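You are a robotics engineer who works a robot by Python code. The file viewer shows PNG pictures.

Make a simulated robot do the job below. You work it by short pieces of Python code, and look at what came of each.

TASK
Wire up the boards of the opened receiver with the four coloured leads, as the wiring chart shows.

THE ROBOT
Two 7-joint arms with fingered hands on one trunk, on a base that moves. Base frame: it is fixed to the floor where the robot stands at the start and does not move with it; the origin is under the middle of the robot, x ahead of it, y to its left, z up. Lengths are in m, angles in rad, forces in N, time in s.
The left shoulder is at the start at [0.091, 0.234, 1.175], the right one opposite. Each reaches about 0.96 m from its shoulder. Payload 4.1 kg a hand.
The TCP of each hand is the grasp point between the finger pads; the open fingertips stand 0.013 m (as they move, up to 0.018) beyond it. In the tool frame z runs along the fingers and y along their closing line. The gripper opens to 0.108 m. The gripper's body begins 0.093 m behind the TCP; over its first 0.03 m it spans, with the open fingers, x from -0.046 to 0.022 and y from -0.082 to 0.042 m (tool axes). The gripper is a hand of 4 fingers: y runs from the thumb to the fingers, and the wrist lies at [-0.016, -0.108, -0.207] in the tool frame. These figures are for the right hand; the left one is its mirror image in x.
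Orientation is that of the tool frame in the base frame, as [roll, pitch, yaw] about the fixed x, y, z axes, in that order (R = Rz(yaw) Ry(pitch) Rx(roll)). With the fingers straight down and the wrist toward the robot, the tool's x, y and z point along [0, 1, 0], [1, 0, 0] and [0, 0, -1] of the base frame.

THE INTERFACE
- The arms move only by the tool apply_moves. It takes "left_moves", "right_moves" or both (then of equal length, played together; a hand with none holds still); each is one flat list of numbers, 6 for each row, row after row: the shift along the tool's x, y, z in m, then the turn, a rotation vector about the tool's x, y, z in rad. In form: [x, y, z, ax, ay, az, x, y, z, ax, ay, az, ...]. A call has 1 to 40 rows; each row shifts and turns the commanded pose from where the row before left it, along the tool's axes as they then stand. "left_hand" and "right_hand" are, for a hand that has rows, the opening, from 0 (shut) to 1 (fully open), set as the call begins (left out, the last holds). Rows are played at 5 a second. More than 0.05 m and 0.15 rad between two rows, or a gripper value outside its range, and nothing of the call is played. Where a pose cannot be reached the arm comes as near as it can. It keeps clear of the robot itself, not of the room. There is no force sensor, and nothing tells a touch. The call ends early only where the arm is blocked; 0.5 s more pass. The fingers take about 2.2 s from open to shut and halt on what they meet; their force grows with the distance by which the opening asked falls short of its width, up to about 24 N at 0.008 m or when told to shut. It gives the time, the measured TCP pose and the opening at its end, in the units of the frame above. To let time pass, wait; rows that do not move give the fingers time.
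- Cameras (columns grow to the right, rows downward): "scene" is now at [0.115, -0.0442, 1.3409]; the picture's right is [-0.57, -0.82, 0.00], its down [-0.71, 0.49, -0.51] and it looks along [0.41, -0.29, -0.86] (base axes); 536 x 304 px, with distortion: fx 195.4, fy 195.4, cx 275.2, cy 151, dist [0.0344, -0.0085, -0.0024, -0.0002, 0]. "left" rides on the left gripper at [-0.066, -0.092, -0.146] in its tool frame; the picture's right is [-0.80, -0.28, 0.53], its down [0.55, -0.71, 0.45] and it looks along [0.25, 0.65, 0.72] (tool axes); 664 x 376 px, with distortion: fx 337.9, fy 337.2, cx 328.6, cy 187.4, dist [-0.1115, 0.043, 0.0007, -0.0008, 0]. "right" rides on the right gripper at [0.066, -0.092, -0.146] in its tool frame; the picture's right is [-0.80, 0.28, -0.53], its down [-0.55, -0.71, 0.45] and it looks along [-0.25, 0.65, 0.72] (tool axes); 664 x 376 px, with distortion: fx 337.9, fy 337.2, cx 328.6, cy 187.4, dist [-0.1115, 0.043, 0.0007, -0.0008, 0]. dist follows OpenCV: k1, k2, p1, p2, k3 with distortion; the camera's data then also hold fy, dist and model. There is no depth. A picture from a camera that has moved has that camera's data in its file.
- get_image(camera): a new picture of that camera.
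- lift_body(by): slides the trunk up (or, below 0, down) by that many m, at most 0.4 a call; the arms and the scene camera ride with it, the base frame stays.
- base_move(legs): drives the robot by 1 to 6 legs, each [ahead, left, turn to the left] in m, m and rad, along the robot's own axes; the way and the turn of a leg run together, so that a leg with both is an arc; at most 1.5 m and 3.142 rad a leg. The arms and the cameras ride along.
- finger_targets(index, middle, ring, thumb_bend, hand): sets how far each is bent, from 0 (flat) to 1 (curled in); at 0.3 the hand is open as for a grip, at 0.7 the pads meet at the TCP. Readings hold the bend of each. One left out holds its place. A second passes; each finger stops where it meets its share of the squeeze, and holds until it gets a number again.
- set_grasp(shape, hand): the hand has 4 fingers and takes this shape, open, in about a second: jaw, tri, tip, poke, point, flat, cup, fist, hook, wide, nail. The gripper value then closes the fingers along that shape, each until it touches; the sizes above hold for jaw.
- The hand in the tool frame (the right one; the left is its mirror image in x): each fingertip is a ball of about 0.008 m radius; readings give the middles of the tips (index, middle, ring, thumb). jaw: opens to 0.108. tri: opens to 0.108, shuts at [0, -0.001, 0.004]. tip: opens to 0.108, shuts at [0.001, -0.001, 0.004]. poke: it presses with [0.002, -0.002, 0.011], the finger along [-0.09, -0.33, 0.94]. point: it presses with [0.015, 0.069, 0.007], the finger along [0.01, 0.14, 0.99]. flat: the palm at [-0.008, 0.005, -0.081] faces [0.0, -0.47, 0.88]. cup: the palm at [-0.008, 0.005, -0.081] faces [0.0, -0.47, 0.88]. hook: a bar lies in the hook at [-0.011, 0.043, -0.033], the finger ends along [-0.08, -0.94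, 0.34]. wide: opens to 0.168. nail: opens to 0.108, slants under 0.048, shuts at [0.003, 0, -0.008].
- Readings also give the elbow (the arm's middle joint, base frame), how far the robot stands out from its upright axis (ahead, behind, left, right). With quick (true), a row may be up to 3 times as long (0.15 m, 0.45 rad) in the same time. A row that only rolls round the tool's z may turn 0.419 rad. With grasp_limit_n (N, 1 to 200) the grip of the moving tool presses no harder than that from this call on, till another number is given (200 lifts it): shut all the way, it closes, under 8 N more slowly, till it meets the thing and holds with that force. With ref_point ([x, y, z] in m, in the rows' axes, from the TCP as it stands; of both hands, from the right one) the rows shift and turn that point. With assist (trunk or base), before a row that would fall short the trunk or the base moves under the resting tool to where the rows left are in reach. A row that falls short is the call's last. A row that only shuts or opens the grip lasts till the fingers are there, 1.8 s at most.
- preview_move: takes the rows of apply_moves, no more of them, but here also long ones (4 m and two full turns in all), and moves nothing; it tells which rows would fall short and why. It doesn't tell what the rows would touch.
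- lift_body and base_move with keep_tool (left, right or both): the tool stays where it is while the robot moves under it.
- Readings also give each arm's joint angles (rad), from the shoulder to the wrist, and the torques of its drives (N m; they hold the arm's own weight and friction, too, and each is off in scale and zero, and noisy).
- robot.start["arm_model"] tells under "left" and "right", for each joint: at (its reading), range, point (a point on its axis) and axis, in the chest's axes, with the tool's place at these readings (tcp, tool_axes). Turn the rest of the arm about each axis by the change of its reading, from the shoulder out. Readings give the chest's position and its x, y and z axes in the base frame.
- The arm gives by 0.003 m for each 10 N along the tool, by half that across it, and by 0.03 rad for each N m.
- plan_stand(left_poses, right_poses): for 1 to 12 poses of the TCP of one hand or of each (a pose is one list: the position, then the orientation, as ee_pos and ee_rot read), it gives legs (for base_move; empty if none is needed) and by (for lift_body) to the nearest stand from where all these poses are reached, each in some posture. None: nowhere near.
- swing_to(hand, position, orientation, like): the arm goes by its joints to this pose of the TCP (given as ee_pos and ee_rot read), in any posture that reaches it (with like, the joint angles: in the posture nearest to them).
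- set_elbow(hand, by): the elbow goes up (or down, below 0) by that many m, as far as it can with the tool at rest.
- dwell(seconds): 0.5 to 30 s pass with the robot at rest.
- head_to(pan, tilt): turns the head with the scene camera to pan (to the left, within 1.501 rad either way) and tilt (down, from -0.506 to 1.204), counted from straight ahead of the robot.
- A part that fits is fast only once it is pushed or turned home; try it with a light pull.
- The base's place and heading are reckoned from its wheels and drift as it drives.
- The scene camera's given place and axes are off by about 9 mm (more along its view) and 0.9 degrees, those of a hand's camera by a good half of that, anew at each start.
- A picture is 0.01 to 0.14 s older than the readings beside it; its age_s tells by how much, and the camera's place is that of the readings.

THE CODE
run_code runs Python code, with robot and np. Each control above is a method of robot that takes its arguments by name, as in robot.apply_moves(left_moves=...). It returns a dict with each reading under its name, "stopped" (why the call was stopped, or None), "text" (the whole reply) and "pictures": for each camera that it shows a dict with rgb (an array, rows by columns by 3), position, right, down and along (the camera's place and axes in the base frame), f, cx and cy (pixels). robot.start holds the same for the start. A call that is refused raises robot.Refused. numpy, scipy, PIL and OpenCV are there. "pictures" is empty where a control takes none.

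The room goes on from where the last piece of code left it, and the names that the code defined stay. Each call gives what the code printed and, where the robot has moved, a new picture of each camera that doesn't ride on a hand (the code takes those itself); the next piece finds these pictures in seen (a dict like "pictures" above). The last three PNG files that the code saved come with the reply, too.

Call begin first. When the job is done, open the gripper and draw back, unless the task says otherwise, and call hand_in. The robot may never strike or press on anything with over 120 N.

Request:
begin()

```text
The code runs in /workdir/runs/start0.
t: 0.0
left_ee_pos: [0.6724, 0.0256, 1.0718]
left_ee_rot: [-3.14, 0.0, 1.571]
left_finger_gap: 0.1077
left_shape: jaw
left_bend: [0.3, 0.3, 0.3, 0.3]
left_fingertips: [[-0.0094, 0.0609, 0.0039], [0.0092, 0.0603, 0.0043], [0.0285, 0.0623, -0.0004], [0.0064, -0.0617, 0.0026]]
left_joint angles: [1.398, 0.649, -0.993, 1.892, 0.941, -1.723, 1.372]
left_joint torques: [23.72, 6.82, 9.38, 1.88, -1.77, 0.0, -0.08]
left_elbow: [0.4573, 0.349, 1.1632]
right_ee_pos: [0.4538, -0.5026, 1.0532]
right_ee_rot: [-3.14, -0.002, 1.571]
right_finger_gap: 0.1079
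right_shape: jaw
right_bend: [0.3, 0.3, 0.3, 0.3]
right_fingertips: [[0.0092, 0.0607, 0.0044], [-0.01, 0.0622, 0.0041], [-0.0288, 0.0618, -0.0007], [-0.0067, -0.061, 0.0016]]
right_joint angles: [0.091, 2.559, -0.799, 2.243, 0.44, 0.113, 1.778]
right_joint torques: [4.41, 22.5, 6.8, -1.03, 0.24, -0.34, -0.04]
right_elbow: [0.0744, -0.4646, 1.4669]
trunk travel left (down, up): [-0.665, 0.275]
robot x, y, heading: [-0.0001, -0.0005, -0.002]
stands out: [0.756, 0.289, 0.416, 0.579]
chest position: [0.0045, -0.0016, 1.1578]
chest axes: [[1.0, 0.0, -0.0034], [0.0, 1.0, 0.0014], [0.0034, -0.0014, 1.0]]
head pan, tilt: [-0.611, 1.037]
at 0 s; pictures: scene
```

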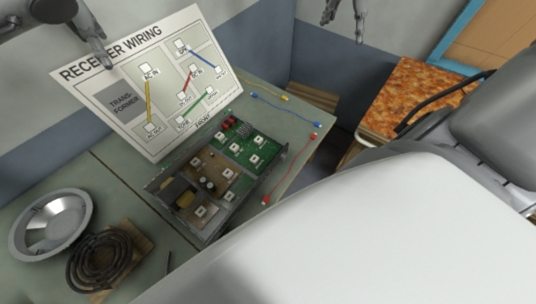

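```python
import numpy as np, cv2, json
from PIL import Image
print({k:(v if k not in('pictures','text') else None) for k,v in robot.start.items()})
def save(p,name,s=2):
    im=Image.fromarray(p['rgb'])
    im=im.resize((im.width*s,im.height*s),Image.LANCZOS); im.save(name)
for c in ['left','right','scene']:
    r=robot.get_image(camera=c)
    p=r['pictures'][c]
    print({k:v for k,v in p.items() if k!='rgb'})
    save(p,c+'.png',3 if c=='scene' else 2)
```

```text
{'stopped': None, 'text': None, 't': 0.0, 'left_ee_pos': [0.6724, 0.0256, 1.0718], 'left_ee_rot': [-3.14, 0.0, 1.571], 'left_finger_gap': 0.1077, 'left_shape': 'jaw', 'left_bend': [0.3, 0.3, 0.3, 0.3], 'left_fingertips': [[-0.0094, 0.0609, 0.0039], [0.0092, 0.0603, 0.0043], [0.0285, 0.0623, -0.0004], [0.0064, -0.0617, 0.0026]], 'left_joint angles': [1.398, 0.649, -0.993, 1.892, 0.941, -1.723, 1.372], 'left_joint torques': [23.72, 6.82, 9.38, 1.88, -1.77, 0.0, -0.08], 'left_elbow': [0.4573, 0.349, 1.1632], 'right_ee_pos': [0.4538, -0.5026, 1.0532], 'right_ee_rot': [-3.14, -0.002, 1.571], 'right_finger_gap': 0.1079, 'right_shape': 'jaw', 'right_bend': [0.3, 0.3, 0.3, 0.3], 'right_fingertips': [[0.0092, 0.0607, 0.0044], [-0.01, 0.0622, 0.0041], [-0.0288, 0.0618, -0.0007], [-0.0067, -0.061, 0.0016]], 'right_joint angles': [0.091, 2.559, -0.799, 2.243, 0.44, 0.113, 1.778], 'right_joint torques': [4.41, 22.5, 6.8, -1.03, 0.24, -0.34, -0.04], 'right_elbow': [0.0744, -0.4646, 1.4669], 'trunk travel left (down, up)': [-0.665, 0.275], 'robot x, y, heading': [-0.0001, -0.0005, -0.002], 'stands out': [0.756, 0.289, 0.416, 0.579], 'chest position': [0.0045, -0.0016, 1.1578], 'chest axes': [[1.0, 0.0, -0.0034], [0.0, 1.0, 0.0014], [0.0034, -0.0014, 1.0]], 'head pan, tilt': [-0.611, 1.037], 'pictures': None, 'arm_model':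 {'left': {'at': [1.39853, 0.64996, -0.99309, 1.89194, 0.94056, -1.72264, 1.37165], 'range': [[-1.15192, 2.96706], [-0.40143, 2.56563], [-2.56563, 2.56563], [0.03491, 2.51327], [-2.86234, 2.86234], [-2.00713, 2.00713], [-3.00197, 3.00197]], 'point': [[0.0661, 0.1673, 0.0003], [0.0874, 0.2356, 0.0175], [0.1937, 0.2786, 0.0118], [0.4537, 0.3509, 0.0059], [0.4919, 0.2509, 0.0322], [0.5572, 0.0465, 0.1249], [0.5905, 0.0464, 0.0811]], 'axis': [[0.001, -0.9558, -0.2942], [0.1682, -0.2898, 0.9422], [-0.9257, -0.3751, 0.0498], [0.0442, -0.238, -0.9703], [-0.0643, 0.9685, -0.2405], [-0.7794, -0.1993, -0.594], [-0.6063, 0.0011, 0.7952]], 'slides': [False, False, False, False, False, False, False], 'tcp': [0.6666, 0.03, -0.0814], 'tool_axes': [[-0.0004, 1.0, -0.0017], [1.0, 0.0004, 0.0057], [0.0057, -0.0017, -1.0]]}, 'right': {'at': [0.09006, 2.559, -0.79919, 2.24222, 0.44035, 0.11345, 1.77762], 'range': [[-1.15192, 2.96706], [-0.40143, 2.56563], [-2.56563, 2.56563], [0.03491, 2.51327], [-2.86234, 2.86234], [-2.00713, 2.00713], [-3.00197, 3.00197]], 'point': [[0.0661, -0.164, 0.0008], [0.068, -0.2376, 0.001], [0.0611, -0.3008, 0.0966], [0.0686, -0.4664, 0.3096], [0.1473, -0.5032, 0.2417], [0.3374, -0.5149, 0.1062], [0.3707, -0.5149, 0.0624]], 'axis': [[-0.001, -0.9549, 0.2969], [-0.9956, -0.0267, -0.0893], [-0.06, -0.5498, 0.8331], [0.664, 0.6012, 0.4446], [0.6209, -0.112, -0.7759], [0.7783, 0.2065, 0.593], [0.6062, -0.0012, -0.7953]], 'slides': [False, False, False, False, False, False, False], 'tcp': [0.4468, -0.499, -0.1002], 'tool_axes': [[-0.0002, 1.0, -0.0016], [1.0, 0.0002, 0.0055], [0.0055, -0.0016, -1.0]]}}}
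{'position': array([ 0.5821, -0.0392,  1.2168]), 'right': array([-0.2829, -0.7973, -0.5333]), 'down': array([-0.706 ,  0.5494, -0.4469]), 'along': array([ 0.6493,  0.2501, -0.7182]), 'f': 337.9, 'cx': 328.6, 'cy': 187.4, 'fy': 337.2, 'dist': array([-0.1115,  0.043 ,  0.0007, -0.0008,  0.    ]), 'model': 'radial', 'age_s': 0.096}
{'position': array([ 0.3614, -0.4358,  1.1976]), 'right': array([ 0.283 , -0.7988,  0.5309]), 'down': array([-0.7071, -0.5477, -0.4472]), 'along': array([ 0.6481, -0.2489, -0.7198]), 'f': 337.9, 'cx': 328.6, 'cy': 187.4, 'fy': 337.2, 'dist': array([-0.1115,  0.043 ,  0.0007, -0.0008,  0.    ]), 'model': 'radial', 'age_s': 0.101}
{'position': array([ 0.115 , -0.0442,  1.3409]), 'right': array([-5.736e-01, -8.191e-01,  8.000e-04]), 'down': array([-0.7071,  0.4947, -0.5053]), 'along': array([ 0.4135, -0.2904, -0.863 ]), 'f': 195.4, 'cx': 275.2, 'cy': 151.0, 'fy': 195.4, 'dist': array([ 0.0344, -0.0085, -0.0024, -0.0002,  0.    ]), 'model': 'radial', 'age_s': 0.108}
at 0 s; pictures: left.png, right.png, scene.png
```

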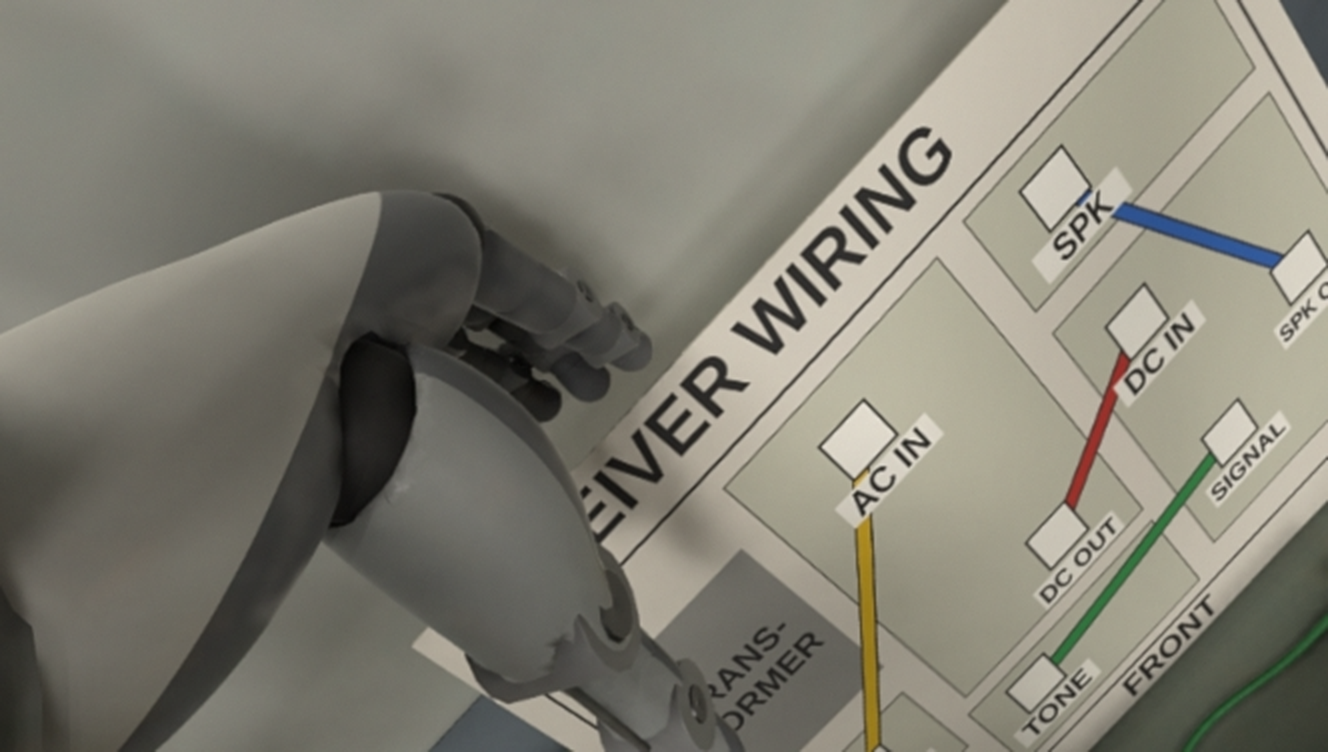

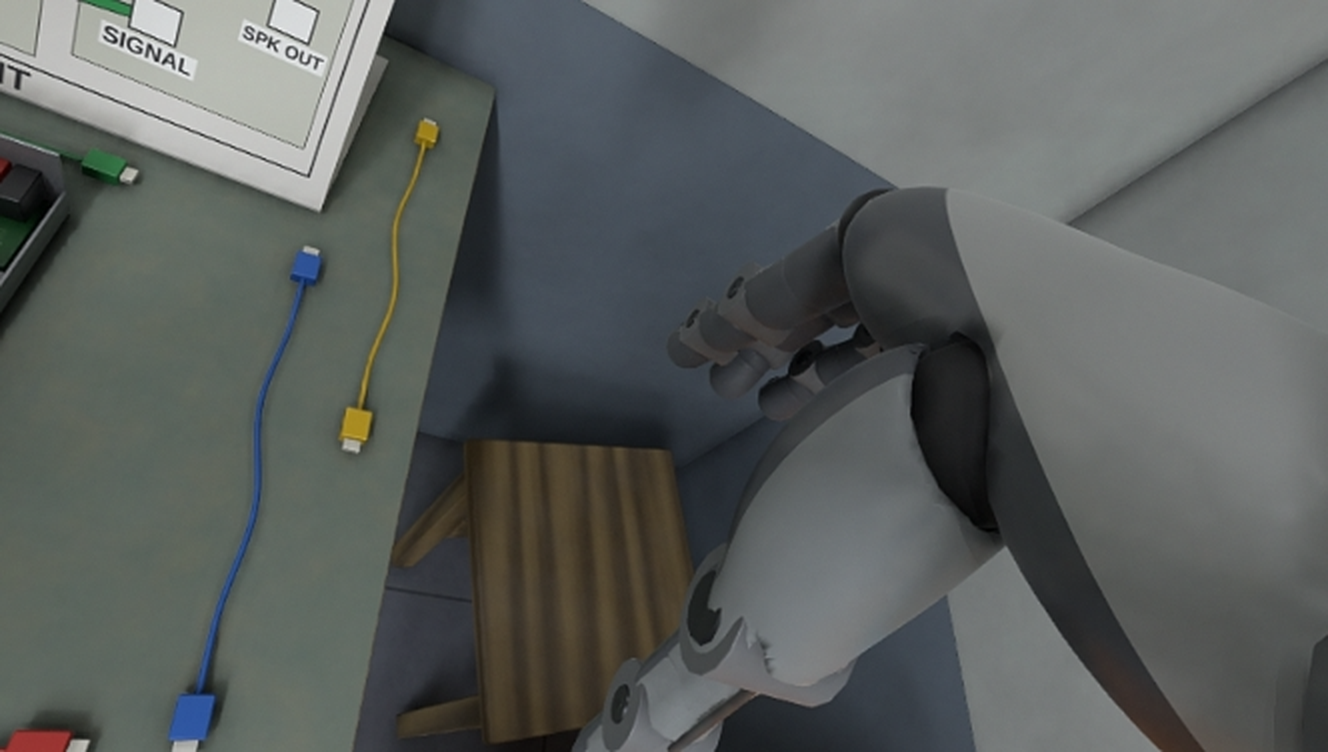

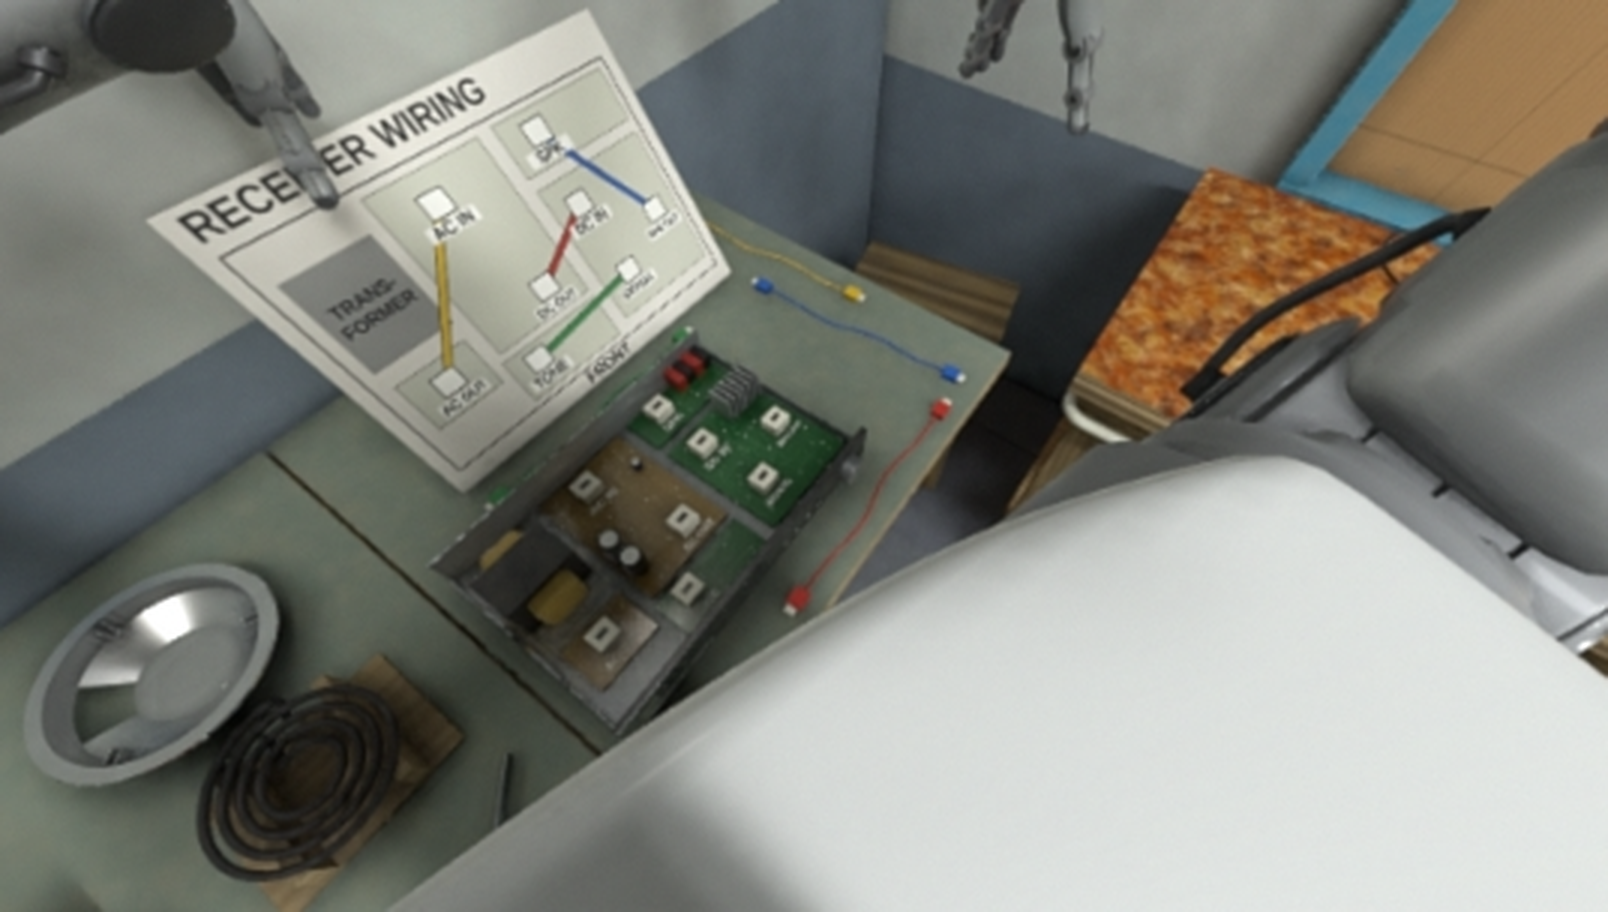

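```python
from scipy.spatial.transform import Rotation as Rot
np.set_printoptions(precision=4,suppress=True)
def K(p): return np.array([[p['f'],0,p['cx']],[0,p.get('fy',p['f']),p['cy']],[0,0,1.]])
def Rc(p):
    M=np.stack([p['right'],p['down'],p['along']],1)
    u,s,vt=np.linalg.svd(M); return u@vt
def ray(p,u,v):
    x=cv2.undistortPointsIter(np.array([[[u,v]]],float),K(p),np.array(p['dist']),None,None,(3,50,1e-9))[0,0]
    d=Rc(p)@np.array([x[0],x[1],1]); return np.array(p['position']),d/np.linalg.norm(d)
def onz(p,u,v,z):
    o,d=ray(p,u,v); return o+d*(z-o[2])/d[2]
def proj(p,X):
    X=np.atleast_2d(np.array(X,float)); Xc=(X-p['position'])@Rc(p)
    uv,_=cv2.projectPoints(Xc,np.zeros(3),np.zeros(3),K(p),np.array(p['dist'])); return uv[:,0]
def tri(obs):
    A=np.zeros((3,3));b=np.zeros(3)
    rs=[ray(*o) for o in obs]
    for o,d in rs:
        M=np.eye(3)-np.outer(d,d);A+=M;b+=M@o
    X=np.linalg.solve(A,b)
    return X,[round(float(np.linalg.norm(np.cross(X-o,d))),4) for o,d in rs]
def pic(c): return robot.get_image(camera=c)['pictures'][c]
L0,R0,S0=pic('left'),pic('right'),pic('scene')
for n,a,b in [('blue near',(954,374),(193,716)),('blue far',(762,286),(306,266)),('yel near',(854,294),(357,424)),('green r',(680,336),(105,166)),('chart corner',(731,272),(321,211)),('red r',(941,410),(40,745))]:
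    print(n,tri([(S0,a[0]/3-.33,a[1]/3-.33),(R0,b[0]/2-.25,b[1]/2-.25)]))
```

```text
blue near (array([ 0.3828, -0.4215,  0.7833]), [0.0031, 0.0031])
blue far (array([ 0.6425, -0.3119,  0.7774]), [0.0029, 0.0029])
yel near (array([ 0.5613, -0.4037,  0.7779]), [0.0024, 0.0024])
green r (array([ 0.6209, -0.1805,  0.7827]), [0.004, 0.004])
chart corner (array([ 0.6896, -0.2915,  0.7769]), [0.0024, 0.0024])
red r (array([ 0.3517, -0.3752,  0.7831]), [0.0035, 0.0035])
at 0 s; pictures: none, as the robot has not moved
```

```python
def ortho(p,z,x0,x1,y0,y1,res=0.001,name=None,grid=0.05,gain=1.0):
    # image up = +x, image right = -y
    xs=np.arange(x1,x0,-res); ys=np.arange(y1,y0,-res)
    XX,YY=np.meshgrid(xs,ys,indexing='ij')
    P=np.stack([XX,YY,np.full_like(XX,z)],-1).reshape(-1,3)
    Xc=(P-p['position'])@Rc(p)
    x=Xc[:,0]/Xc[:,2];y=Xc[:,1]/Xc[:,2];r2=x*x+y*y
    k1,k2,p1,p2,k3=p['dist'];f=1+k1*r2+k2*r2*r2
    xd=x*f+2*p1*x*y+p2*(r2+2*x*x);yd=y*f+p1*(r2+2*y*y)+2*p2*x*y
    u=xd*p['f']+p['cx'];v=yd*p['fy']+p['cy']
    bad=(Xc[:,2]<=0)|(r2>4);u[bad]=-10;v[bad]=-10
    im=cv2.remap(p['rgb'],u.reshape(XX.shape).astype('f'),v.reshape(XX.shape).astype('f'),cv2.INTER_CUBIC)
    im=np.clip(im.astype(float)*gain,0,255).astype('uint8')
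    if grid:
        for gx in np.arange(np.ceil(x0/grid)*grid,x1,grid):
            r=int(round((x1-gx)/res)); cv2.line(im,(0,r),(12,r),(255,255,0),1); cv2.putText(im,'%.3f'%gx,(14,r+4),0,0.4,(255,255,0),1)
            for gy in np.arange(np.ceil(y0/grid)*grid,y1,grid):
                c=int(round((y1-gy)/res)); cv2.drawMarker(im,(c,r),(255,255,0),cv2.MARKER_CROSS,5,1)
        for gy in np.arange(np.ceil(y0/grid)*grid,y1,grid):
            c=int(round((y1-gy)/res)); cv2.line(im,(c,0),(c,12),(255,255,0),1); cv2.putText(im,'%.3f'%gy,(c-20,24),0,0.4,(255,255,0),1)
    if name: Image.fromarray(im).save(name)
    return im
ortho(S0,0.78,0.2,0.9,-0.6,0.5,0.0008,'map.png');
```

```text
at 0 s; pictures: map.png
```

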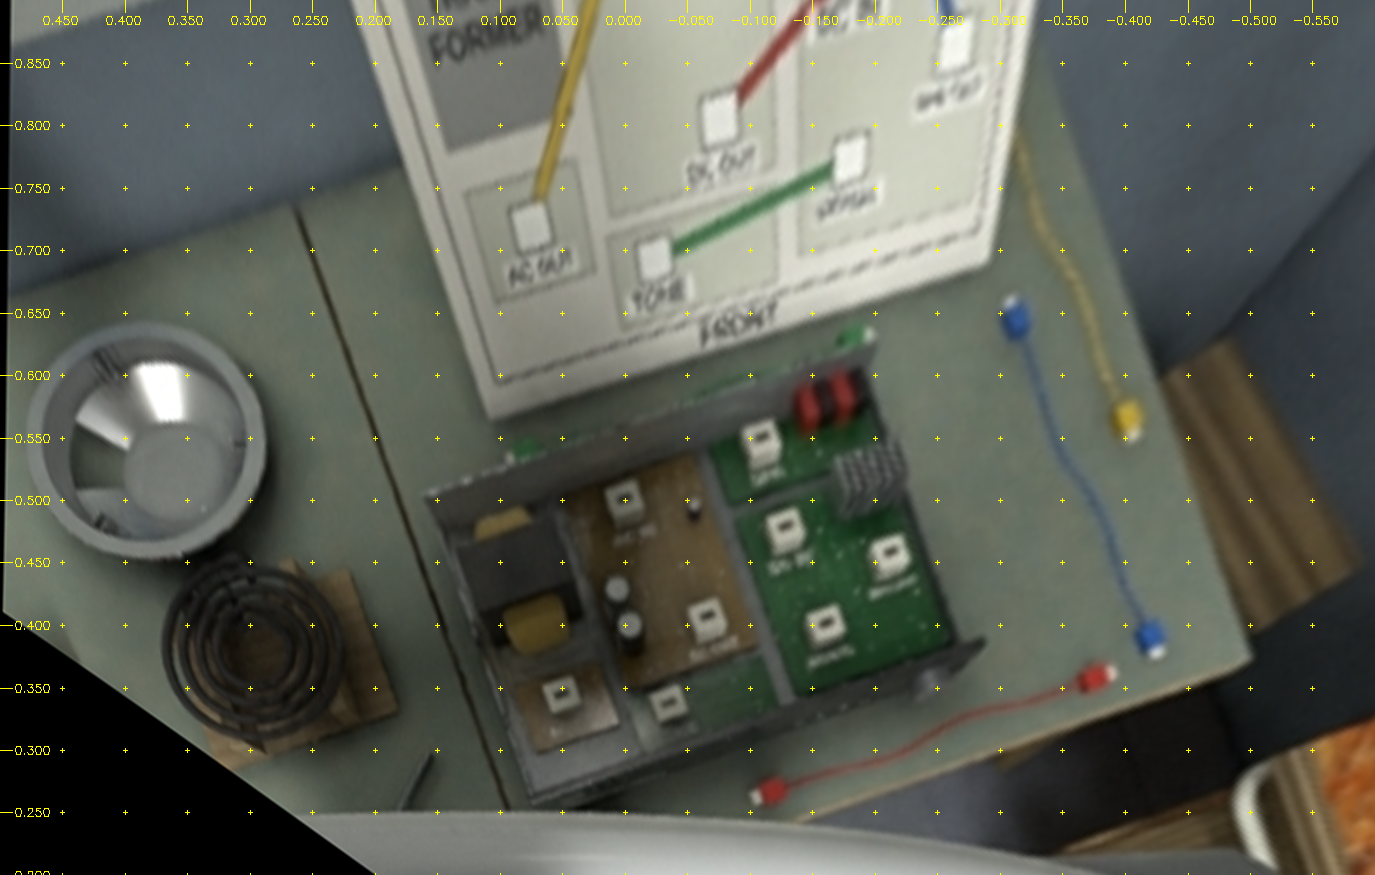

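```python
last=robot.start
def eul(r): return Rot.from_euler('xyz',r).as_matrix()
def meas(h,r=None):
    r=r or last
    return np.array(r[h+'_ee_pos']),eul(r[h+'_ee_rot'])
cmd={h:meas(h) for h in('left','right')}
def mkrows(p0,R0_,p1,R1,dp=0.03,dr=0.12,n=None):
    rv=Rot.from_matrix(R0_.T@R1).as_rotvec()
    if n is None: n=int(max(1,np.ceil(np.linalg.norm(p1-p0)/dp),np.ceil(np.linalg.norm(rv)/dr)))
    rows=[];R=R0_.copy()
    for i in range(n):
        rows.append(list(R.T@(p1-p0)/n)+list(rv/n)); R=R@Rot.from_rotvec(rv/n).as_matrix()
    return rows
def status(h):
    p,R=meas(h);pc,Rm=cmd[h]
    print(h,'t=%.1f'%last['t'],'p',p,'err(mm)',np.round((p-pc)*1000,1),'rot err',np.round(Rot.from_matrix(R@Rm.T).as_rotvec(),3),'gap',last[h+'_finger_gap'],'stopped',last['stopped'])
def go(h,p=None,R=None,dp=0.03,dr=0.12,grip=None,quiet=False,**kw):
    global last
    p0,R0_=cmd[h]
    p=p0 if p is None else np.array(p,float); R=R0_ if R is None else R
    rows=mkrows(p0,R0_,p,R,dp,dr)
    for i in range(0,len(rows),40):
        a={h+'_moves':[float(x) for r in rows[i:i+40] for x in r]}
        if grip is not None:a[h+'_hand']=grip
        last=robot.apply_moves(**a,**kw)
        if last['stopped']:
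            print('STOP',last['text']); cmd[h]=meas(h); return False
    cmd[h]=(p,R)
    if not quiet: status(h)
    return True
def prev(h,poses):
    p0,R0_=cmd[h];rows=[]
    for p,R in poses:
        rows+=mkrows(p0,R0_,np.array(p),R,0.08,0.3);p0,R0_=np.array(p),R
    r=robot.preview_move(**{h+'_moves':[float(x) for r in rows for x in r]})
    return r
def Rz(a): return Rot.from_euler('z',a,degrees=True).as_matrix()
def Ry(a): return Rot.from_euler('y',a,degrees=True).as_matrix()
def Rx(a): return Rot.from_euler('x',a,degrees=True).as_matrix()
RD=np.array([[0,1,0],[1,0,0],[0,0,-1.]]).T
CAM={'right':np.array([0.066,-0.092,-0.146]),'left':np.array([-0.066,-0.092,-0.146])}
Rv=Rz(10)@Ry(35)@RD
print(Rv, Rv@np.array([-.25,.65,.72]))
print(prev('right',[([0.40,-0.25,1.0],Rv)])['text'])
print(prev('right',[([0.30,-0.2,0.95],RD)])['text'])
```

```text
[[-0.1736  0.8067 -0.5649]
 [ 0.9848  0.1422 -0.0996]
 [ 0.     -0.5736 -0.8192]] [ 0.1611 -0.2255 -0.9626]
right hand would fall short: row 2, 3, 4 (row 2: joint 2, 7 at its end (1 is at the shoulder); short by 0.024 m and 0.052 rad; another posture of the arm reaches the last pose; with assist the robot looks for a place from which the rows are in reach)
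right fingertips at the last pose, as now bent (base frame): [[0.444, -0.231, 0.962], [0.448, -0.25, 0.962], [0.454, -0.267, 0.965], [0.35, -0.264, 1.034]]
right hand would fall short: row 2, 3, 4, 5 (row 2: joint 2, 4 at its end (1 is at the shoulder); short by 0.019 m and 0.0 rad; the last pose is in reach with the trunk moved by -0.2 m; with assist the robot looks for a place from which the rows are in reach)
right fingertips at the last pose, as now bent (base frame): [[0.36, -0.189, 0.946], [0.361, -0.208, 0.946], [0.361, -0.226, 0.95], [0.238, -0.205, 0.948]]
at 0 s; pictures: scene
```

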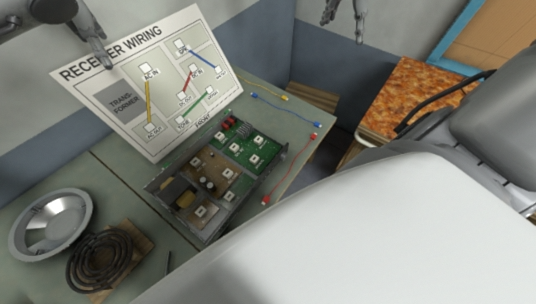

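```python
from scipy.optimize import least_squares
AM=robot.start['arm_model']
def rod(a,t):
    Kx=np.array([[0,-a[2],a[1]],[a[2],0,-a[0]],[-a[1],a[0],0]]);return np.eye(3)+np.sin(t)*Kx+(1-np.cos(t))*Kx@Kx
MD={h:dict(at=np.array(AM[h]['at']),rng=np.array(AM[h]['range']),pt=np.array(AM[h]['point']),ax=np.array([np.array(a)/np.linalg.norm(a) for a in AM[h]['axis']]),tcp=np.array(AM[h]['tcp']),R=np.array(AM[h]['tool_axes']).T) for h in AM}
def fk(h,q,full=False):
    m=MD[h];R=np.eye(3);t=np.zeros(3);P=[];A=[]
    for i in range(7):
        P.append(R@m['pt'][i]+t);A.append(R@m['ax'][i])
        Ri=rod(m['ax'][i],q[i]-m['at'][i]); t=t+R@(m['pt'][i]-Ri@m['pt'][i]); R=R@Ri
    if full: return R@m['tcp']+t,R@m['R'],np.array(P),np.array(A)
    return R@m['tcp']+t,R@m['R']
def chest(r=None):
    r=r or last; return np.array(r['chest position']),np.array(r['chest axes']).T
def ik1(h,pc,Rt,q0,it=60,mg=0.05):
    lo,hi=MD[h]['rng'].T; q=np.clip(q0,lo+mg,hi-mg); mid=(lo+hi)/2
    for k in range(it):
        p,R,P,A=fk(h,q,True)
        e=np.r_[pc-p,0.3*Rot.from_matrix(Rt@R.T).as_rotvec()]
        if np.linalg.norm(e)<5e-4 and k>12: break
        J=np.vstack([np.cross(A,p-P).T,0.3*A.T])
        Jp=J.T@np.linalg.inv(J@J.T+1e-4*np.eye(6))
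        s=(q-mid)/((hi-lo)/2)
        dq=Jp@e-((np.eye(7)-Jp@J)@(s**5)*0.3 if k<it-15 else 0)
        n=np.abs(dq).max()
        if n>0.5:dq*=0.5/n
        q=np.clip(q+dq,lo+mg,hi-mg)
    return q,np.linalg.norm(e)
rng=np.random.default_rng(0)
def iks(h,p,R,ch=None,n=12):
    cp,cR=ch or chest(); pc=cR.T@(np.array(p)-cp);Rt=cR.T@R;out=[]
    lo,hi=MD[h]['rng'].T
    for k in range(n):
        q0=np.array(last[h+'_joint angles']) if k==0 else rng.uniform(lo,hi)
        q,e=ik1(h,pc,Rt,q0)
        if e<2e-3:
            P=fk(h,q,True)[2]
            out.append((round(float(np.minimum(q-lo,hi-q).min()),2),np.round(q,2),np.round(cR@P[3]+cp,2)))
    out.sort(key=lambda o:-o[0]);return out
for h in MD:
    cp,cR=chest();p,R=fk(h,last[h+'_joint angles']);print(cR@p+cp,meas(h)[0])
ims=[]
for pan,tilt in[(-1.5,0.8),(1.5,0.8),(0.3,0.7),(-0.6,0.5)]:
    last=robot.head_to(pan=pan,tilt=tilt); ims.append(pic('scene'))
Image.fromarray(np.vstack([np.hstack([ims[0]['rgb'],ims[1]['rgb']]),np.hstack([ims[2]['rgb'],ims[3]['rgb']])])).resize((1608,912),Image.LANCZOS).save('round.png')
last=robot.head_to(pan=-0.2,tilt=0.95)
```

```text
[0.6705 0.0281 1.0737] [0.6724 0.0256 1.0718]
[ 0.451  -0.5     1.0556] [ 0.4538 -0.5026  1.0532]
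at 9 s; pictures: scene, round.png
```

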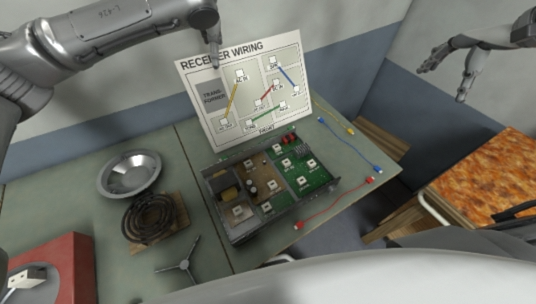

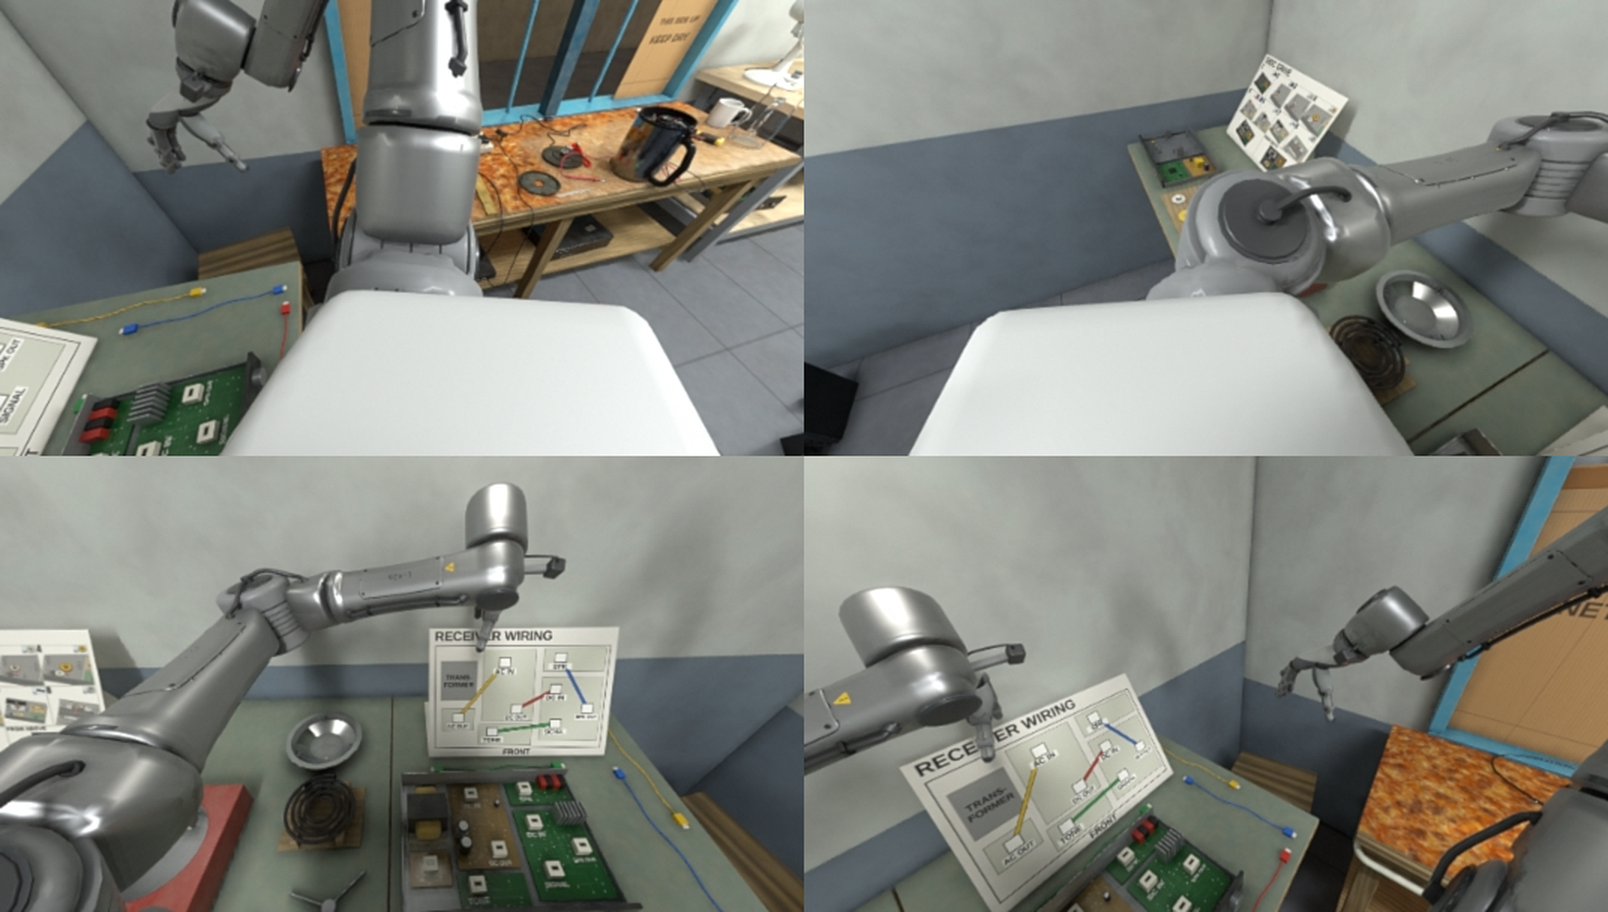

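```python
last=robot.base_move(legs=[[-0.14,0,0],[0,0,0.31],[0,-0.14,0]])
print(last['text'])
last=robot.head_to(pan=-0.1,tilt=0.85)
cmd={h:meas(h) for h in('left','right')}
S1=pic('scene');save(S1,'scene.png',3)
```

```text
t: 13.2
left_ee_pos: [0.5305, 0.1049, 1.0714]
left_ee_rot: [-3.141, -0.002, 1.889]
left_finger_gap: 0.1077
left_shape: jaw
left_bend: [0.3, 0.3, 0.3, 0.3]
left_fingertips: [[-0.0094, 0.0609, 0.0039], [0.0092, 0.0603, 0.0043], [0.0285, 0.0623, -0.0004], [0.0064, -0.0617, 0.0026]]
left_joint angles: [1.398, 0.651, -0.993, 1.892, 0.942, -1.724, 1.37]
left_joint torques: [23.34, 6.38, 9.96, 1.83, -1.86, 0.2, -0.14]
left_elbow: [0.2266, 0.3436, 1.1662]
right_ee_pos: [0.4861, -0.4668, 1.0541]
right_ee_rot: [-3.14, -0.002, 1.89]
right_finger_gap: 0.1079
right_shape: jaw
right_bend: [0.3, 0.3, 0.3, 0.3]
right_fingertips: [[0.0092, 0.0607, 0.0044], [-0.01, 0.0622, 0.0041], [-0.0288, 0.0618, -0.0007], [-0.0067, -0.061, 0.0016]]
right_joint angles: [0.089, 2.56, -0.798, 2.243, 0.442, 0.115, 1.778]
right_joint torques: [4.48, 23.0, 6.97, -0.95, 0.27, -0.4, -0.02]
right_elbow: [0.1133, -0.5515, 1.4674]
trunk travel left (down, up): [-0.665, 0.275]
robot x, y, heading: [-0.103, -0.131, 0.321]
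stands out: [0.756, 0.289, 0.416, 0.579]
chest position: [-0.0979, -0.1307, 1.1574]
chest axes: [[0.9502, 0.3116, -0.0034], [-0.3116, 0.9502, 0.0012], [0.0036, -0.0001, 1.0]]
head pan, tilt: [-0.201, 0.949]
at 14 s; pictures: scene, scene.png
```

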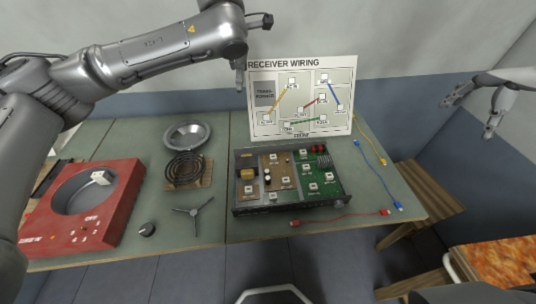

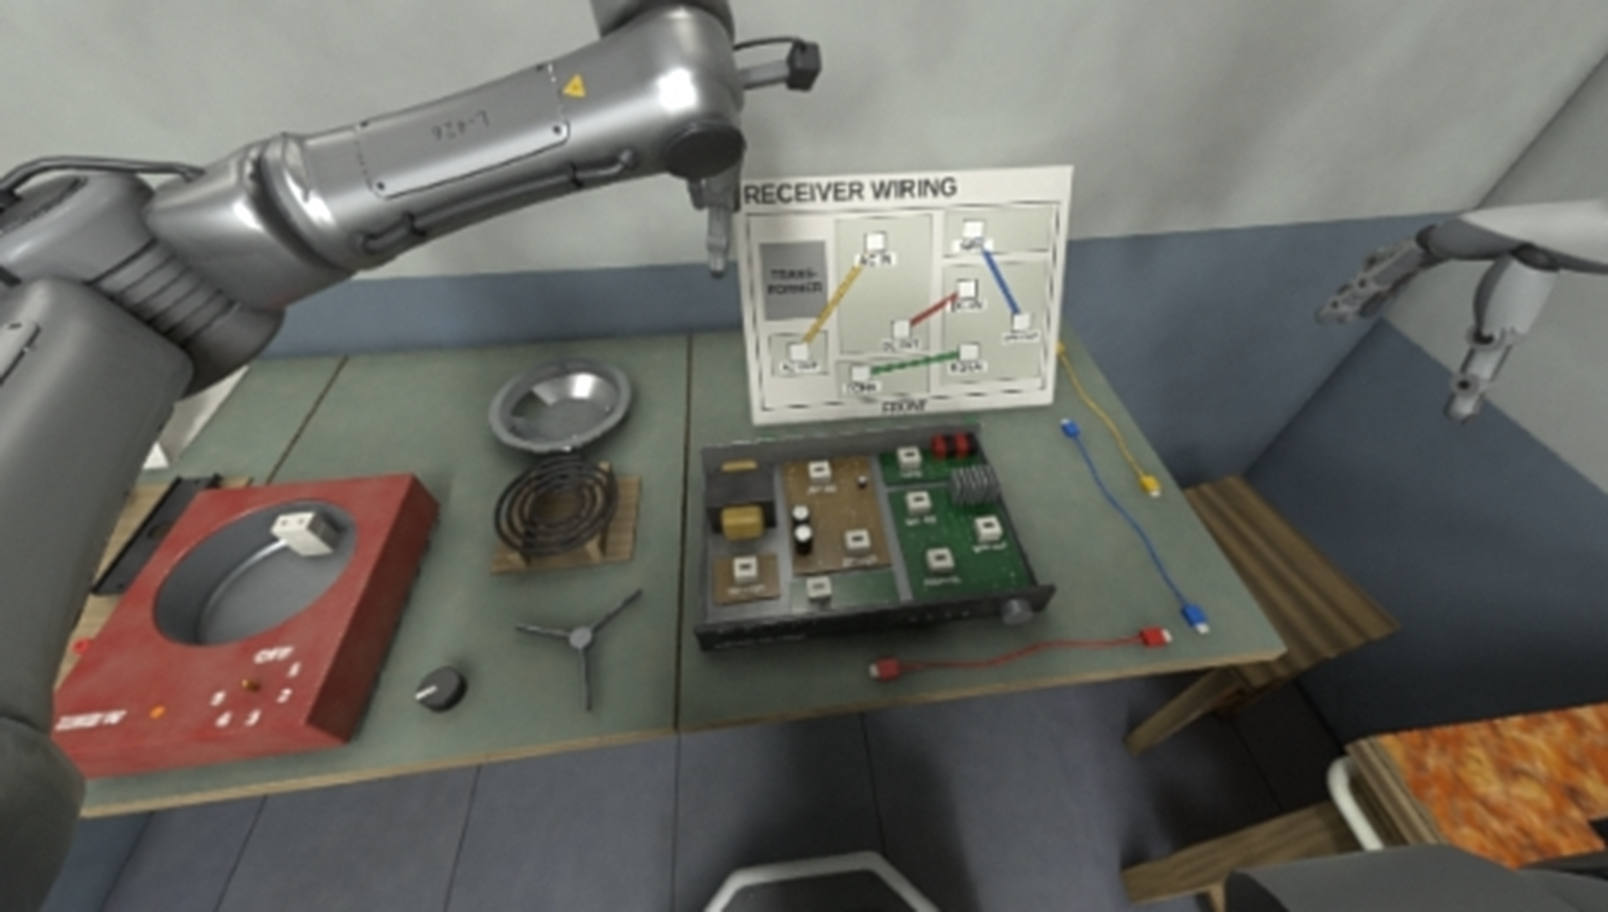

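```python
TR=Rz(-18)
def meas(h,r=None):
    r=r or last
    return TR@np.array(r[h+'_ee_pos']),TR@eul(r[h+'_ee_rot'])
def chest(r=None):
    r=r or last; return TR@np.array(r['chest position']),TR@np.array(r['chest axes']).T
def pic(c):
    r=robot.get_image(camera=c);p=dict(r['pictures'][c])
    for k in('position','right','down','along'):p[k]=TR@np.array(p[k])
    p['cam']=c
    p['hands']={h:meas(h,r if h+'_ee_pos' in r else last) for h in('left','right')}
    return p
def swing(h,p,R,like=None):
    global last
    kw={} if like is None else dict(like=[float(x) for x in like])
    last=robot.swing_to(hand=h,position=[float(x) for x in TR.T@np.array(p)],orientation=[float(x) for x in Rot.from_matrix(TR.T@R).as_euler('xyz')],**kw)
    cmd[h]=(np.array(p,float),R);status(h);print(last[h+'_joint angles'])
cmd={h:meas(h) for h in('left','right')}
print(cmd,chest())
S1=pic('scene');ortho(S1,0.78,0.1,0.85,-0.7,0.3,0.0008,'map.png')
print(robot.get_image(camera='left').keys())
for p,R in[([0.40,-0.25,0.95],Ry(25)@RD),([0.40,-0.25,0.95],RD),([0.42,-0.2,0.92],Rz(20)@Ry(20)@RD)]:
    print(p);[print('  ',o) for o in iks('right',p,R)[:4]]
```

```text
{'left': (array([ 0.537 , -0.0645,  1.0714]), array([[-0.004 ,  1.    , -0.0006],
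       [ 1.    ,  0.004 ,  0.002 ],
       [ 0.002 , -0.0006, -1.    ]])), 'right': (array([ 0.3182, -0.5945,  1.0538]), array([[-0.005 ,  1.    , -0.0016],
       [ 1.    ,  0.005 ,  0.002 ],
       [ 0.002 , -0.0016, -1.    ]]))} (array([-0.1335, -0.0941,  1.1574]), array([[ 1.    , -0.0028,  0.0034],
       [ 0.0028,  1.    , -0.0014],
       [-0.0034,  0.0014,  1.    ]]))
dict_keys(['stopped', 'text', 'taken', 'pictures'])
[0.4, -0.25, 0.95]
   (0.62, array([ 1.44,  1.06, -1.31,  1.81, -1.66,  1.39, -2.08]), array([ 0.25, -0.57,  1.22]))
   (0.37, array([ 1.19,  0.98, -0.94,  1.81, -1.81,  1.63, -2.12]), array([ 0.25, -0.57,  1.14]))
[0.4, -0.25, 0.95]
   (0.35, array([ 1.41,  1.14, -1.27,  2.17, -2.12,  1.36, -1.72]), array([ 0.23, -0.59,  1.22]))
   (0.34, array([ 1.08,  1.03, -0.84,  2.17, -2.21,  1.6 , -1.91]), array([ 0.23, -0.59,  1.12]))
   (0.06, array([ 0.87,  0.92, -0.88,  2.46,  0.69, -1.79,  1.42]), array([ 0.21, -0.58,  1.04]))
   (0.06, array([ 0.87,  0.91, -0.88,  2.46,  0.69, -1.79,  1.42]), array([ 0.21, -0.58,  1.04]))
[0.42, -0.2, 0.92]
   (0.34, array([ 1.04,  0.8 , -0.93,  2.14,  1.12, -1.66,  1.05]), array([ 0.26, -0.53,  1.06]))
at 14 s; pictures: map.png
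```

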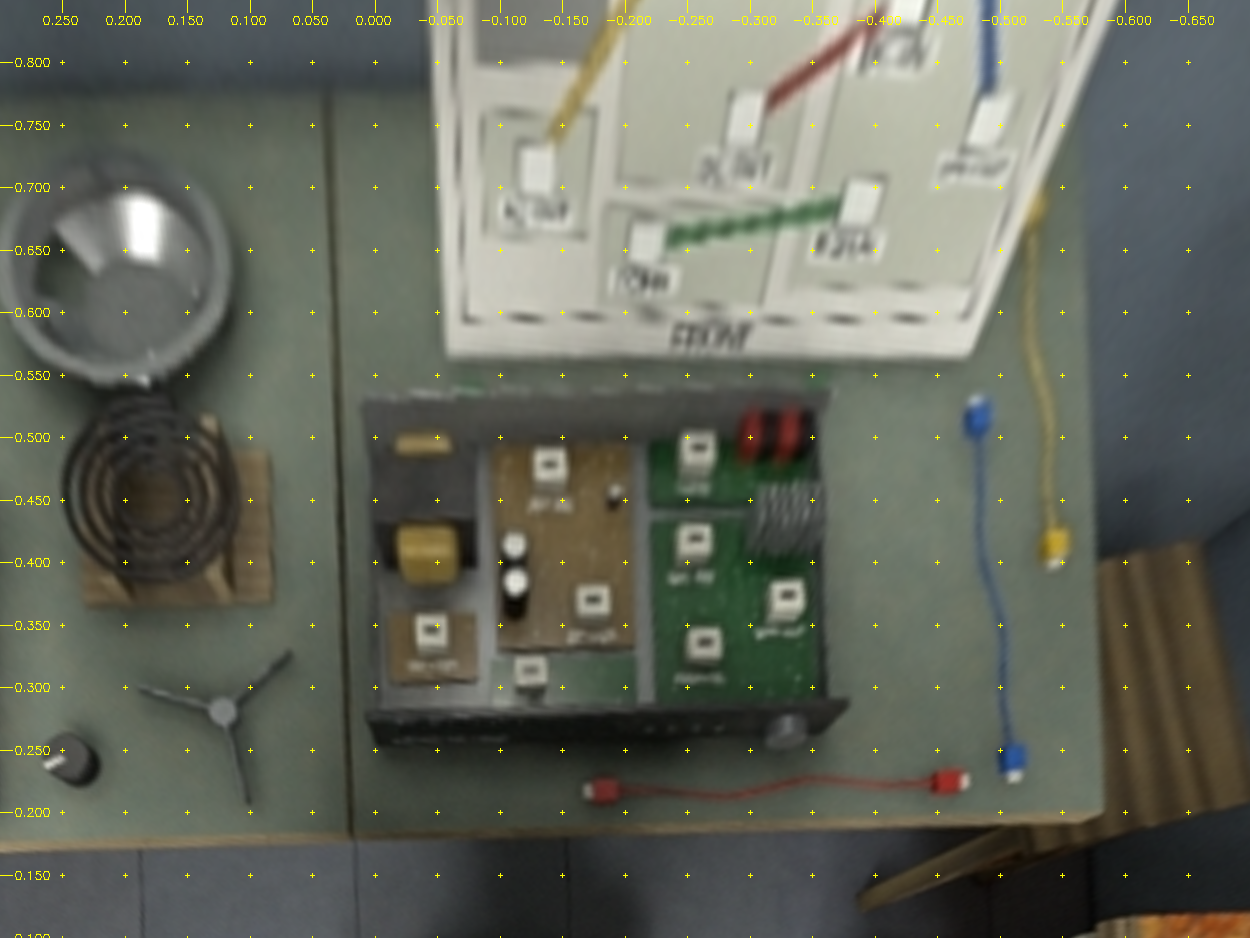

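```python
print(prev('left',[([0.45,0.15,1.08],RD)])['text'])
go('left',[0.45,0.15,1.08],RD)
swing('right',[0.40,-0.27,0.98],Ry(25)@RD,like=[1.44,1.06,-1.31,1.81,-1.66,1.39,-2.08])
R1=pic('right');save(R1,'right.png')
```

```text
every row is in reach
left fingertips at the last pose, as now bent (base frame): [[0.44, 0.293, 1.077], [0.435, 0.311, 1.077], [0.43, 0.328, 1.081], [0.319, 0.27, 1.079]]
left t=16.3 p [0.4492 0.1515 1.0789] err(mm) [-0.8  1.5 -1.1] rot err [ 0.    -0.001  0.003] gap 0.1077 stopped None
right t=21.0 p [ 0.4008 -0.2683  0.9807] err(mm) [0.8 1.7 0.7] rot err [-0.004  0.002  0.001] gap 0.108 stopped None
[1.405, 1.112, -1.225, 1.829, -1.646, 1.452, -2.117]
at 21 s; pictures: scene, right.png
```

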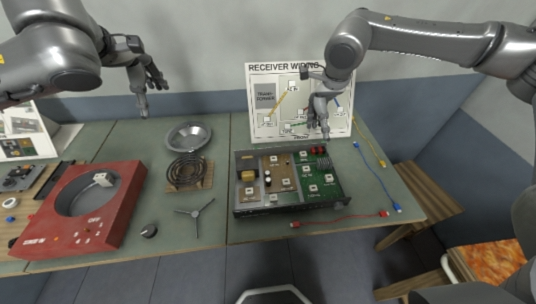

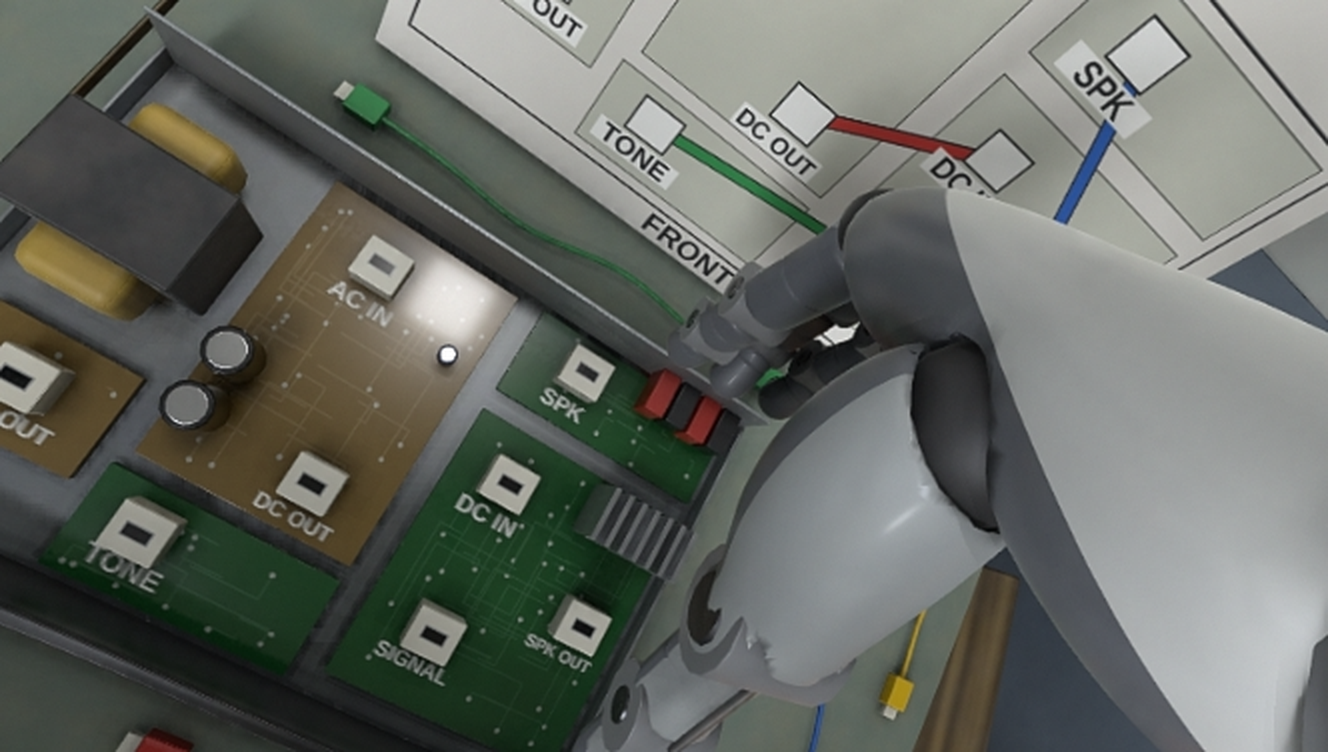

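```python
def crop(p,u,v,w=60,s=8,name=None,gain=1.0,marks=None):
    M=np.array([[s,0,-(u-w)*s],[0,s,-(v-w)*s]],float)
    im=cv2.warpAffine(p['rgb'],M,(int(2*w*s),int(2*w*s)),flags=cv2.INTER_CUBIC)
    im=np.clip(im.astype(float)*gain,0,255).astype('uint8')
    for k in range(int(np.ceil((u-w)/10))*10,int(u+w),10):
        x=int((k-u+w)*s);cv2.line(im,(x,0),(x,8),(255,255,0),1)
        if k%20==0:cv2.putText(im,str(k),(x-12,20),0,0.4,(255,255,0),1)
    for k in range(int(np.ceil((v-w)/10))*10,int(v+w),10):
        y=int((k-v+w)*s);cv2.line(im,(0,y),(8,y),(255,255,0),1)
        if k%20==0:cv2.putText(im,str(k),(10,y+4),0,0.4,(255,255,0),1)
    if marks is not None:
        for a,b in marks: cv2.drawMarker(im,(int(round((a-u+w)*s)),int(round((b-v+w)*s))),(255,0,255),cv2.MARKER_CROSS,9,1)
    if name:Image.fromarray(im).save(name)
    return im
def mosaic(ps,name,cols=2,s=1.2):
    ims=[p['rgb'] if isinstance(p,dict) else p for p in ps]
    while len(ims)%cols: ims.append(np.zeros_like(ims[0]))
    im=np.vstack([np.hstack(ims[i:i+cols]) for i in range(0,len(ims),cols)])
    Image.fromarray(im).resize((int(im.shape[1]*s),int(im.shape[0]*s)),Image.LANCZOS).save(name)
VR=[R1]
poses=[([0.34,-0.27,0.92],Ry(25)@RD),([0.36,-0.18,0.92],Rz(35)@Ry(20)@RD),([0.40,-0.25,0.92],Rz(70)@Ry(10)@RD),([0.33,-0.30,0.93],Rz(40)@Ry(0)@RD),([0.33,-0.33,0.92],Rz(-10)@Ry(20)@RD)]
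print(prev('right',poses[:3])['text'])
for p,R in poses:
    t=prev('right',[(p,R)])['text']
    if 'every row' not in t: print(t);continue
    go('right',p,R);VR.append(pic('right'));print(last['right_joint angles'])
mosaic(VR,'m.png')
```

```text
right hand would fall short: row 7, 8 (row 7: joint 7 at its end (1 is at the shoulder); short by 0.007 m and 0.052 rad; another posture of the arm reaches the last pose; with assist the robot looks for a place from which the rows are in reach)
right fingertips at the last pose, as now bent (base frame): [[0.451, -0.055, 0.905], [0.47, -0.054, 0.905], [0.488, -0.054, 0.909], [0.463, -0.175, 0.929]]
right t=22.0 p [ 0.3396 -0.2723  0.9203] err(mm) [-0.4 -2.3  0.3] rot err [-0.002  0.001  0.001] gap 0.108 stopped None
[1.302, 1.148, -1.26, 2.035, -1.761, 1.388, -1.957]
right t=24.4 p [ 0.3589 -0.1789  0.9189] err(mm) [-1.1  1.1 -1.1] rot err [ 0.001  0.002 -0.002] gap 0.108 stopped None
[1.347, 0.929, -1.258, 1.943, -1.782, 1.283, -2.435]
right hand would fall short: row 2, 3 (row 2: joint 7 at its end (1 is at the shoulder); short by 0.007 m and 0.052 rad; another posture of the arm reaches the last pose; with assist the robot looks for a place from which the rows are in reach)
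right fingertips at the last pose, as now bent (base frame): [[0.451, -0.055, 0.906], [0.47, -0.054, 0.905], [0.488, -0.054, 0.909], [0.462, -0.175, 0.929]]
right t=26.4 p [ 0.3302 -0.301   0.9318] err(mm) [ 0.2 -1.   1.8] rot err [-0.003 -0.    -0.   ] gap 0.108 stopped None
[1.086, 1.468, -1.15, 2.255, -1.866, 0.808, -2.67]
right t=28.4 p [ 0.3286 -0.3303  0.9204] err(mm) [-1.4 -0.3  0.4] rot err [0.    0.001 0.001] gap 0.108 stopped None
[1.173, 1.314, -1.148, 2.154, -1.854, 1.396, -1.834]
at 28 s; pictures: scene, m.png
```

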